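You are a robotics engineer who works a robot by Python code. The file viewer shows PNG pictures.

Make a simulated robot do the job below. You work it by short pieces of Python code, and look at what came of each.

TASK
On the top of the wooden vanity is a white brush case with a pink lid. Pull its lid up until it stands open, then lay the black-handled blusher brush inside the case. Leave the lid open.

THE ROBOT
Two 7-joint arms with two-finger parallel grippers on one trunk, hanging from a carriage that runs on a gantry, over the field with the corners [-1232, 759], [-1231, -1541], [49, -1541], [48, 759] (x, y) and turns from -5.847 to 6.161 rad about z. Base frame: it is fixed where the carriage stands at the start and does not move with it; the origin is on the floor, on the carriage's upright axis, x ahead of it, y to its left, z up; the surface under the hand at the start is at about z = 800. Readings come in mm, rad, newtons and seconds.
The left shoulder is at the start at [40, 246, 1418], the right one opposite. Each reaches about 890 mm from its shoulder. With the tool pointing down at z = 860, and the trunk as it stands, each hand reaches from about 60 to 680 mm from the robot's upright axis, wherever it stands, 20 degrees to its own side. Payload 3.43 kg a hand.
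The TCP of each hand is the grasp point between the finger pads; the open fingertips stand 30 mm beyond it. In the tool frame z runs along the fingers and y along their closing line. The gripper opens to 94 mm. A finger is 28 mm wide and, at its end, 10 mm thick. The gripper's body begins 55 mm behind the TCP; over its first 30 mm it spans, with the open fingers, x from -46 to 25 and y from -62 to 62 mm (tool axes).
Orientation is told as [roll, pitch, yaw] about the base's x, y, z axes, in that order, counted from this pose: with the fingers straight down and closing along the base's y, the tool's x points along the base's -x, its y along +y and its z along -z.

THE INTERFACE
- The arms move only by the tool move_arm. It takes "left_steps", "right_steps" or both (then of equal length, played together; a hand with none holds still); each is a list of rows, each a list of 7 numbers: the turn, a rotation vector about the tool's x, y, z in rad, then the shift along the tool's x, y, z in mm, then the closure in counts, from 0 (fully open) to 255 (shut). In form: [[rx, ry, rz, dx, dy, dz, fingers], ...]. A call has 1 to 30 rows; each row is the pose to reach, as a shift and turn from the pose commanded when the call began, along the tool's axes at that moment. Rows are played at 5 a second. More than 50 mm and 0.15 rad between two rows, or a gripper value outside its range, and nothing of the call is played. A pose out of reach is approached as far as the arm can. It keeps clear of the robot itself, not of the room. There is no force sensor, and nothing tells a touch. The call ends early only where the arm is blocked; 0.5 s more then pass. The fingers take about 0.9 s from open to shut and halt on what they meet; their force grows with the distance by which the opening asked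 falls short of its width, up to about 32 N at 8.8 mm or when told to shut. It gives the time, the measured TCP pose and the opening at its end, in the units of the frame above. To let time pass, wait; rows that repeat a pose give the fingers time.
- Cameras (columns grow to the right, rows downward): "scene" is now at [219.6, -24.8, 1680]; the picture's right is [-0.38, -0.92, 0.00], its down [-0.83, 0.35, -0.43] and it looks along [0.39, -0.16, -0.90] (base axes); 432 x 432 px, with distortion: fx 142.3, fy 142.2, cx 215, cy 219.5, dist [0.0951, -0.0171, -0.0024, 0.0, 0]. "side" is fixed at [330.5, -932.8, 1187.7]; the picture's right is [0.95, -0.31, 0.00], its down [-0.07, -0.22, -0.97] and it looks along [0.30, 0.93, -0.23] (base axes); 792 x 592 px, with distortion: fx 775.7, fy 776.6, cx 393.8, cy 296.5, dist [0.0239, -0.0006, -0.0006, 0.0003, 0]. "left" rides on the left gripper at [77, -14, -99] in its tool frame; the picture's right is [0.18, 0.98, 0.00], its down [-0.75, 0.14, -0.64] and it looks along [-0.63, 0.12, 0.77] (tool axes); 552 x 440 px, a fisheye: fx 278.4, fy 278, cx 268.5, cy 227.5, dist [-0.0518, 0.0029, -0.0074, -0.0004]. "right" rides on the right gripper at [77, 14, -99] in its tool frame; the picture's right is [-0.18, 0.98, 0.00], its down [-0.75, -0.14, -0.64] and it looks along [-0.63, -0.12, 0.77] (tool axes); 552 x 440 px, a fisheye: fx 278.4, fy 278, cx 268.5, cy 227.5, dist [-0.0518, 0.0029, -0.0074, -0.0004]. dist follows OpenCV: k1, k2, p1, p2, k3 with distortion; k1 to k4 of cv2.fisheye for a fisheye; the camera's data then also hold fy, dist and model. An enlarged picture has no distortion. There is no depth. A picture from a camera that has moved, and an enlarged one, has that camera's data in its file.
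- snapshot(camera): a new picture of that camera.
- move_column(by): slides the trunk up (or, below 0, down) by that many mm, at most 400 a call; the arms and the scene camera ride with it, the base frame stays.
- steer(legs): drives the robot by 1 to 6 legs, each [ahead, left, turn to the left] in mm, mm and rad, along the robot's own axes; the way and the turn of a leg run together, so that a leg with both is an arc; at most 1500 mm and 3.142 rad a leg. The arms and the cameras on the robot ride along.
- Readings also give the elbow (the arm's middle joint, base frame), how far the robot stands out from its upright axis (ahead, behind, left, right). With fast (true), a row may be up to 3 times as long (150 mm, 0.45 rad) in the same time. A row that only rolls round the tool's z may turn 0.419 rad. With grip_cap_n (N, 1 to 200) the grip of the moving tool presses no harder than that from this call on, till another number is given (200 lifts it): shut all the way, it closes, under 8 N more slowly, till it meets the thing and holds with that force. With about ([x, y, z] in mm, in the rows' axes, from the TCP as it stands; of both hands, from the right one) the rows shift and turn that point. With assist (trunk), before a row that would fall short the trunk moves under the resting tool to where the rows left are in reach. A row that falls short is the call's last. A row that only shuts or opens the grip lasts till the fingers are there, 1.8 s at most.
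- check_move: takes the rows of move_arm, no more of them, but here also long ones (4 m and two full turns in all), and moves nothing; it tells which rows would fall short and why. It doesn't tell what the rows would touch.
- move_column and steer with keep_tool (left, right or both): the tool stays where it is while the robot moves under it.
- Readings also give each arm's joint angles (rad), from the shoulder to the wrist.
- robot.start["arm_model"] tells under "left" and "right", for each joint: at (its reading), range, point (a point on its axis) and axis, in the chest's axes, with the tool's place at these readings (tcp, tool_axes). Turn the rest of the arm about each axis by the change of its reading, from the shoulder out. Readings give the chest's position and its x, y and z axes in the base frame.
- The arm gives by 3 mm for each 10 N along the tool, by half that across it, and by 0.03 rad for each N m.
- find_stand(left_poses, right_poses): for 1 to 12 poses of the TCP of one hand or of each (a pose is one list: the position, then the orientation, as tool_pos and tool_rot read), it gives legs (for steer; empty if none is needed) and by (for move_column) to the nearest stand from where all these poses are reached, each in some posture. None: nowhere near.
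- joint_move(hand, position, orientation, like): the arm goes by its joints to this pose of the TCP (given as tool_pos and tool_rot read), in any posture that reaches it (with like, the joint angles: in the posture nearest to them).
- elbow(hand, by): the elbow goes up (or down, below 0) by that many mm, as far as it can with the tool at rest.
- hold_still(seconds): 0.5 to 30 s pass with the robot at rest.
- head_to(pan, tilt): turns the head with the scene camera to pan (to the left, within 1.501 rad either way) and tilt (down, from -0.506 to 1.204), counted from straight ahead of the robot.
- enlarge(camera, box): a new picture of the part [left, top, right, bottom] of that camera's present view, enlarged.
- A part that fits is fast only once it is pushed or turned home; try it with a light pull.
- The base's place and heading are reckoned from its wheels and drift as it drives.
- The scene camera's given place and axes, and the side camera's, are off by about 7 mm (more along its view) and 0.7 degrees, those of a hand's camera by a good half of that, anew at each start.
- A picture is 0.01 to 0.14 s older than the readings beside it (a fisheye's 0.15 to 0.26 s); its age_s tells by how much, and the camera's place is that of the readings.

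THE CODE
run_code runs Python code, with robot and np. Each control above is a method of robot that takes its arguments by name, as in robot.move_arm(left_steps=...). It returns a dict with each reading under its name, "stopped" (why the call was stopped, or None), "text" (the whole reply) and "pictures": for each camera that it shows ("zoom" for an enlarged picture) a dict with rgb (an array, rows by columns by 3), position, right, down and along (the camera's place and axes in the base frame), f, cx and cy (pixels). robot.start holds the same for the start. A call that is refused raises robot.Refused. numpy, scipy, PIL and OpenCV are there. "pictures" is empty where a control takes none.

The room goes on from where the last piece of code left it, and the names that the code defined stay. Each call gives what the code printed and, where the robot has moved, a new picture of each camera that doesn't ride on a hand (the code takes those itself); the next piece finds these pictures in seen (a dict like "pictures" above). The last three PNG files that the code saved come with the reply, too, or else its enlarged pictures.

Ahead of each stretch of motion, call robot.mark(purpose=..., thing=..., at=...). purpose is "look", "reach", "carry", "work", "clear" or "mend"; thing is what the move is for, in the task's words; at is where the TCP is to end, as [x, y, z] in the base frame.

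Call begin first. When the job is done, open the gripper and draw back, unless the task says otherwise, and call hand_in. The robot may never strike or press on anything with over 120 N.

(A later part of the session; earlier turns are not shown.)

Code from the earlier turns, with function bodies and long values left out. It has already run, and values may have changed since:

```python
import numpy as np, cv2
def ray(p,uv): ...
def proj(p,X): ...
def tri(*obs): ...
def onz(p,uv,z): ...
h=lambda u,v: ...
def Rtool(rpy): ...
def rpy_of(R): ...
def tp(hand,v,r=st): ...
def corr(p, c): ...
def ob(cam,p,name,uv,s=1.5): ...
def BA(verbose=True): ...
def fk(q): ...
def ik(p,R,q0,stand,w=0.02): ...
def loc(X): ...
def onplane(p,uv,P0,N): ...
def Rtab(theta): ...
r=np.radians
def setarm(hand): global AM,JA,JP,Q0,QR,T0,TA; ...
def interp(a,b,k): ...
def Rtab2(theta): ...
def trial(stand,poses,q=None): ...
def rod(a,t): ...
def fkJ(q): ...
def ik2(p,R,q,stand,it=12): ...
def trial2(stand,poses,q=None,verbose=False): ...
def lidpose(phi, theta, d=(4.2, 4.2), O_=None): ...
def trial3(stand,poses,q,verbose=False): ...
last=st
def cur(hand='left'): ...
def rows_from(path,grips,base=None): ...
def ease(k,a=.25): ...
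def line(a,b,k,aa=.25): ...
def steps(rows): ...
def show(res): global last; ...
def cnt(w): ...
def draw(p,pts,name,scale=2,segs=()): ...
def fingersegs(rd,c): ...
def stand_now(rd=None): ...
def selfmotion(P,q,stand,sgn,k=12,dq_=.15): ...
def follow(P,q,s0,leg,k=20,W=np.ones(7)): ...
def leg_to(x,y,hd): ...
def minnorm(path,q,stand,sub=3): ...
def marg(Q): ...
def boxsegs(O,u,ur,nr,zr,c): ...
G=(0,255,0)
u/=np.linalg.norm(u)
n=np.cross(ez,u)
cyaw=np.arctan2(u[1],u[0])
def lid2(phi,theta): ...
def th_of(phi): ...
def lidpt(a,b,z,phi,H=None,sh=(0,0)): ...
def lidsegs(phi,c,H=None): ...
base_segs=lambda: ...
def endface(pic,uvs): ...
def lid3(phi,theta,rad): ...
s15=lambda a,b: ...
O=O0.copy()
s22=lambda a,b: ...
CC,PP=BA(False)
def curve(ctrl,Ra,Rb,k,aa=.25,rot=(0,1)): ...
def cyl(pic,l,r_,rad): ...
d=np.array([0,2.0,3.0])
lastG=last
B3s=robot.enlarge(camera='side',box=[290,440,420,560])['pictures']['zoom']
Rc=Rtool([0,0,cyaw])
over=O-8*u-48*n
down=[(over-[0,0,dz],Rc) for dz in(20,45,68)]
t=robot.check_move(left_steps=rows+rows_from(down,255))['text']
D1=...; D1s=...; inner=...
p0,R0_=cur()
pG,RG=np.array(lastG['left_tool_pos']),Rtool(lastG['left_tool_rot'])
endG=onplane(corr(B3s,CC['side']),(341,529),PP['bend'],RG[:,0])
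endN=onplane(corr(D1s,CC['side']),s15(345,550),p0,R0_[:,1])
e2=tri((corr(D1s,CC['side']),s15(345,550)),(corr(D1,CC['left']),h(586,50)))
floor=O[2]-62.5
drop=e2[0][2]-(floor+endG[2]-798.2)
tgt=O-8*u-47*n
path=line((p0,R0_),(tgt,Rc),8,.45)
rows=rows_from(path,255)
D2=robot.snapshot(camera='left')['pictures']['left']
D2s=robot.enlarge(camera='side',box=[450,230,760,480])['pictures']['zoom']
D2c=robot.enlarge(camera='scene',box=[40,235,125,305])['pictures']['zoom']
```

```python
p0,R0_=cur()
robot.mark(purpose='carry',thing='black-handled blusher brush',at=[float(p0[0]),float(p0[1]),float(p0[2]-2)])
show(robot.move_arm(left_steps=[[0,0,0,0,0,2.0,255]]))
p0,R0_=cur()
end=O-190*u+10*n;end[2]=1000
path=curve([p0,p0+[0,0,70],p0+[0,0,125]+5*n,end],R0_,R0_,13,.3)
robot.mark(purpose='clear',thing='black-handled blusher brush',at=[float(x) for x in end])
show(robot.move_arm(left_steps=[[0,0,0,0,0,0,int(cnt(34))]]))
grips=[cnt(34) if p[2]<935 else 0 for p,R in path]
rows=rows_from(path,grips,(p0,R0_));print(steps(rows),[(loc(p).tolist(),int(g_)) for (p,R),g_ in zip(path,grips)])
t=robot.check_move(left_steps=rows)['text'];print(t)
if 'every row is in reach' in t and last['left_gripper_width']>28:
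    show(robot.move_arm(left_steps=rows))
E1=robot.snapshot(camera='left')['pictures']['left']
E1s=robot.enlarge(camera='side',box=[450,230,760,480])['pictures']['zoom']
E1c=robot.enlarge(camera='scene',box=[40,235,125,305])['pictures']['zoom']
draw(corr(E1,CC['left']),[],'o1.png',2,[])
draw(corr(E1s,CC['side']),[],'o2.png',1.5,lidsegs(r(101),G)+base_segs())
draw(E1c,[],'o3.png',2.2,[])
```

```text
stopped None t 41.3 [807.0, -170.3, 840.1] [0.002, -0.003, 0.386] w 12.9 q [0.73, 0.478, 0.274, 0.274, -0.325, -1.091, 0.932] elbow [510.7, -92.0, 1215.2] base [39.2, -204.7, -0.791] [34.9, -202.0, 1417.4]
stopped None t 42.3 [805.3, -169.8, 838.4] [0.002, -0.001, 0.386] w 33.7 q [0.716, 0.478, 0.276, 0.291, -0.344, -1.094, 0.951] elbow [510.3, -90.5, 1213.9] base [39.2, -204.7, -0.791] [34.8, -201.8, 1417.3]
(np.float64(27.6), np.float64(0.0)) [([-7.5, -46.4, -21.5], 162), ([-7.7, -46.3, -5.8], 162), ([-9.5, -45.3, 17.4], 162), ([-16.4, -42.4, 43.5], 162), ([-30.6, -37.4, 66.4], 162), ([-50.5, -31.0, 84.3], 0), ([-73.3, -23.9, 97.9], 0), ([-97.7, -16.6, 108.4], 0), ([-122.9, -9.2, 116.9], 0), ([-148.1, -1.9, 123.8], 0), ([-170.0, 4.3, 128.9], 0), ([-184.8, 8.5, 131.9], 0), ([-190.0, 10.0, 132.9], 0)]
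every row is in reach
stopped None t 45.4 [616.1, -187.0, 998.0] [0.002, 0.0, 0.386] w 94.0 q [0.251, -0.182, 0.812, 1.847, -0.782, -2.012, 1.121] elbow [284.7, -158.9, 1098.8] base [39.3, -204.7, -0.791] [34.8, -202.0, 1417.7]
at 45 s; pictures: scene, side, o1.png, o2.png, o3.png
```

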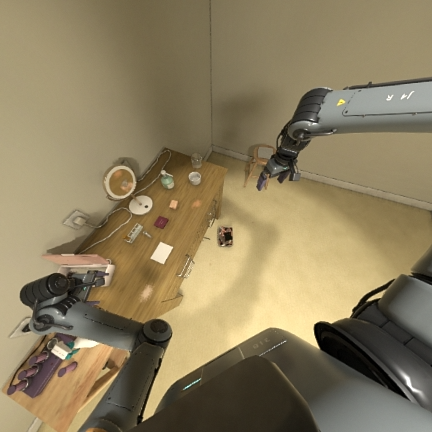

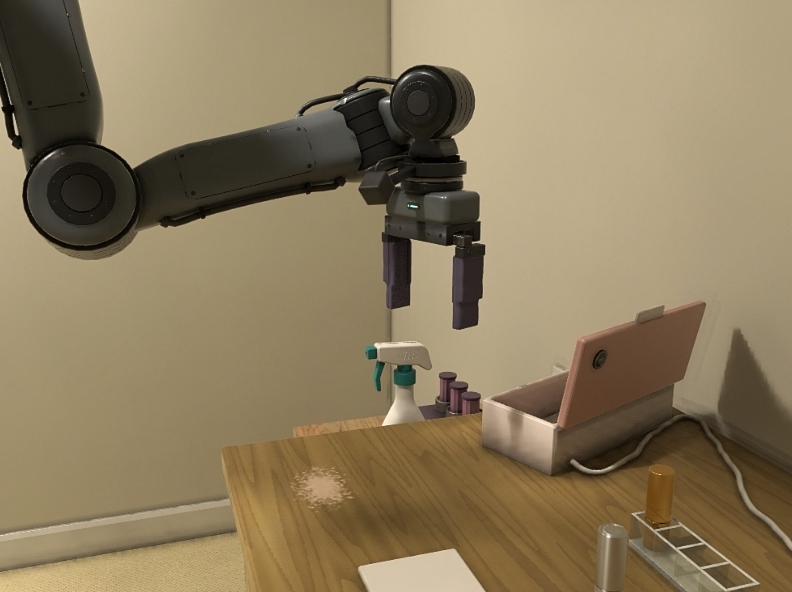

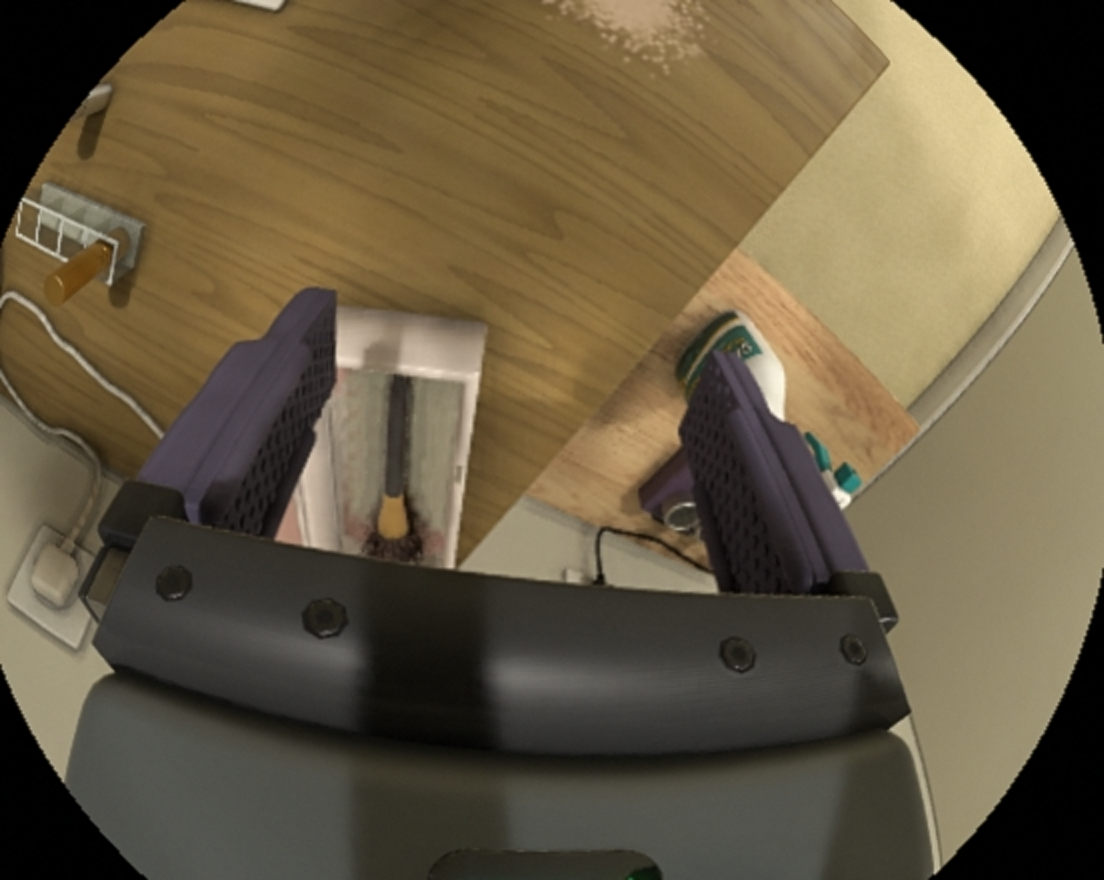

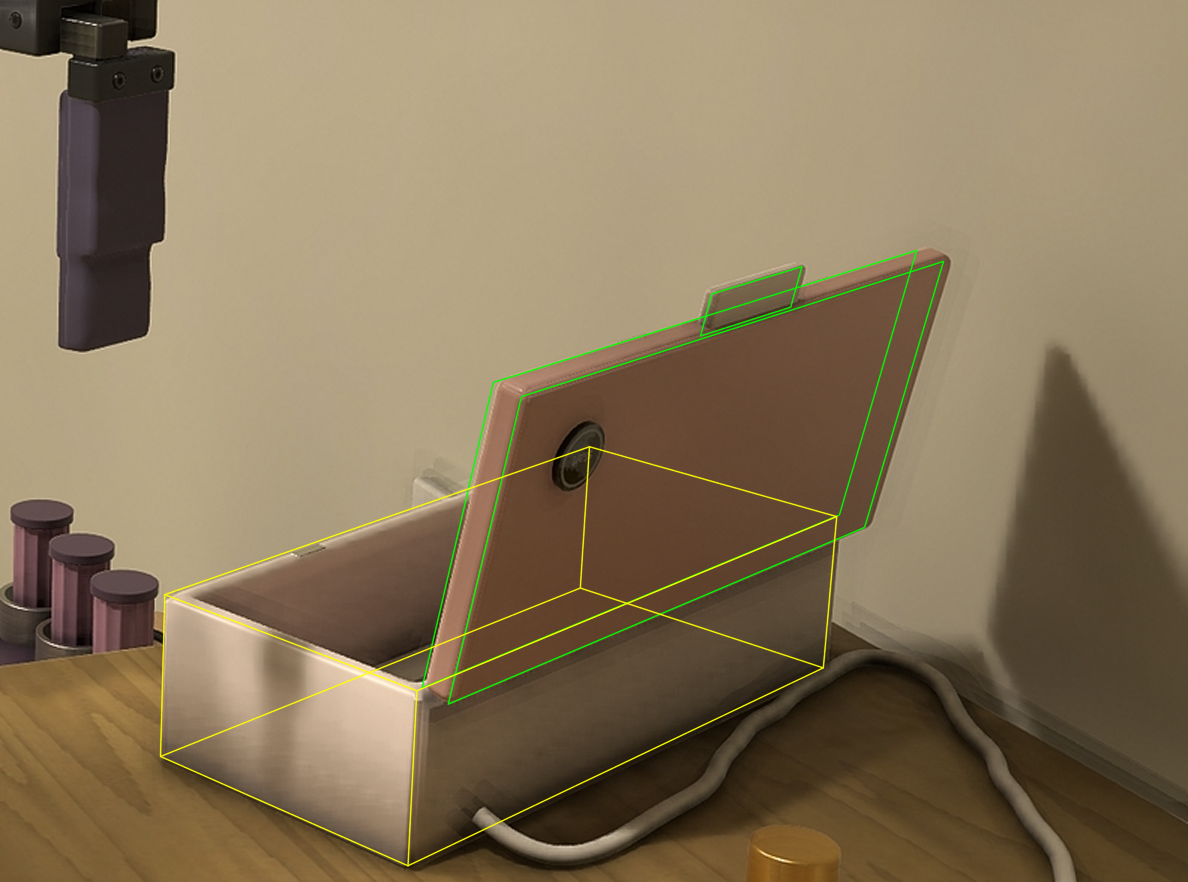

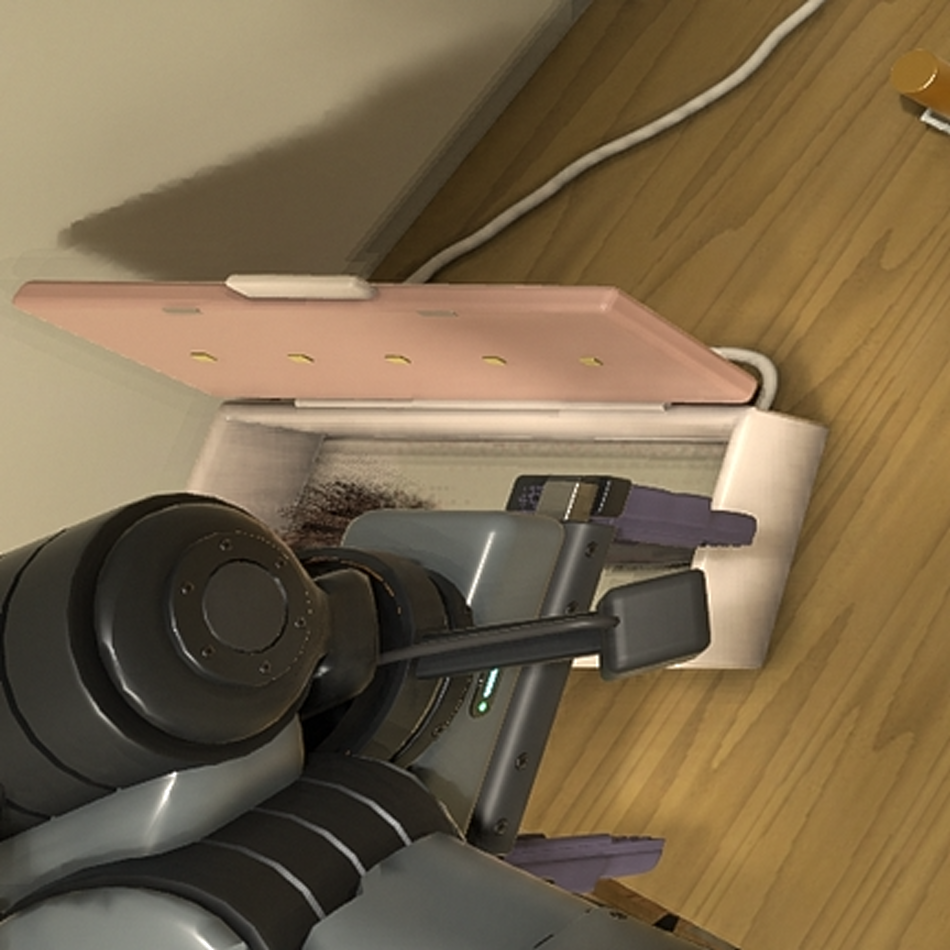

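Request:
hand_in()

```text
Handed in.
```

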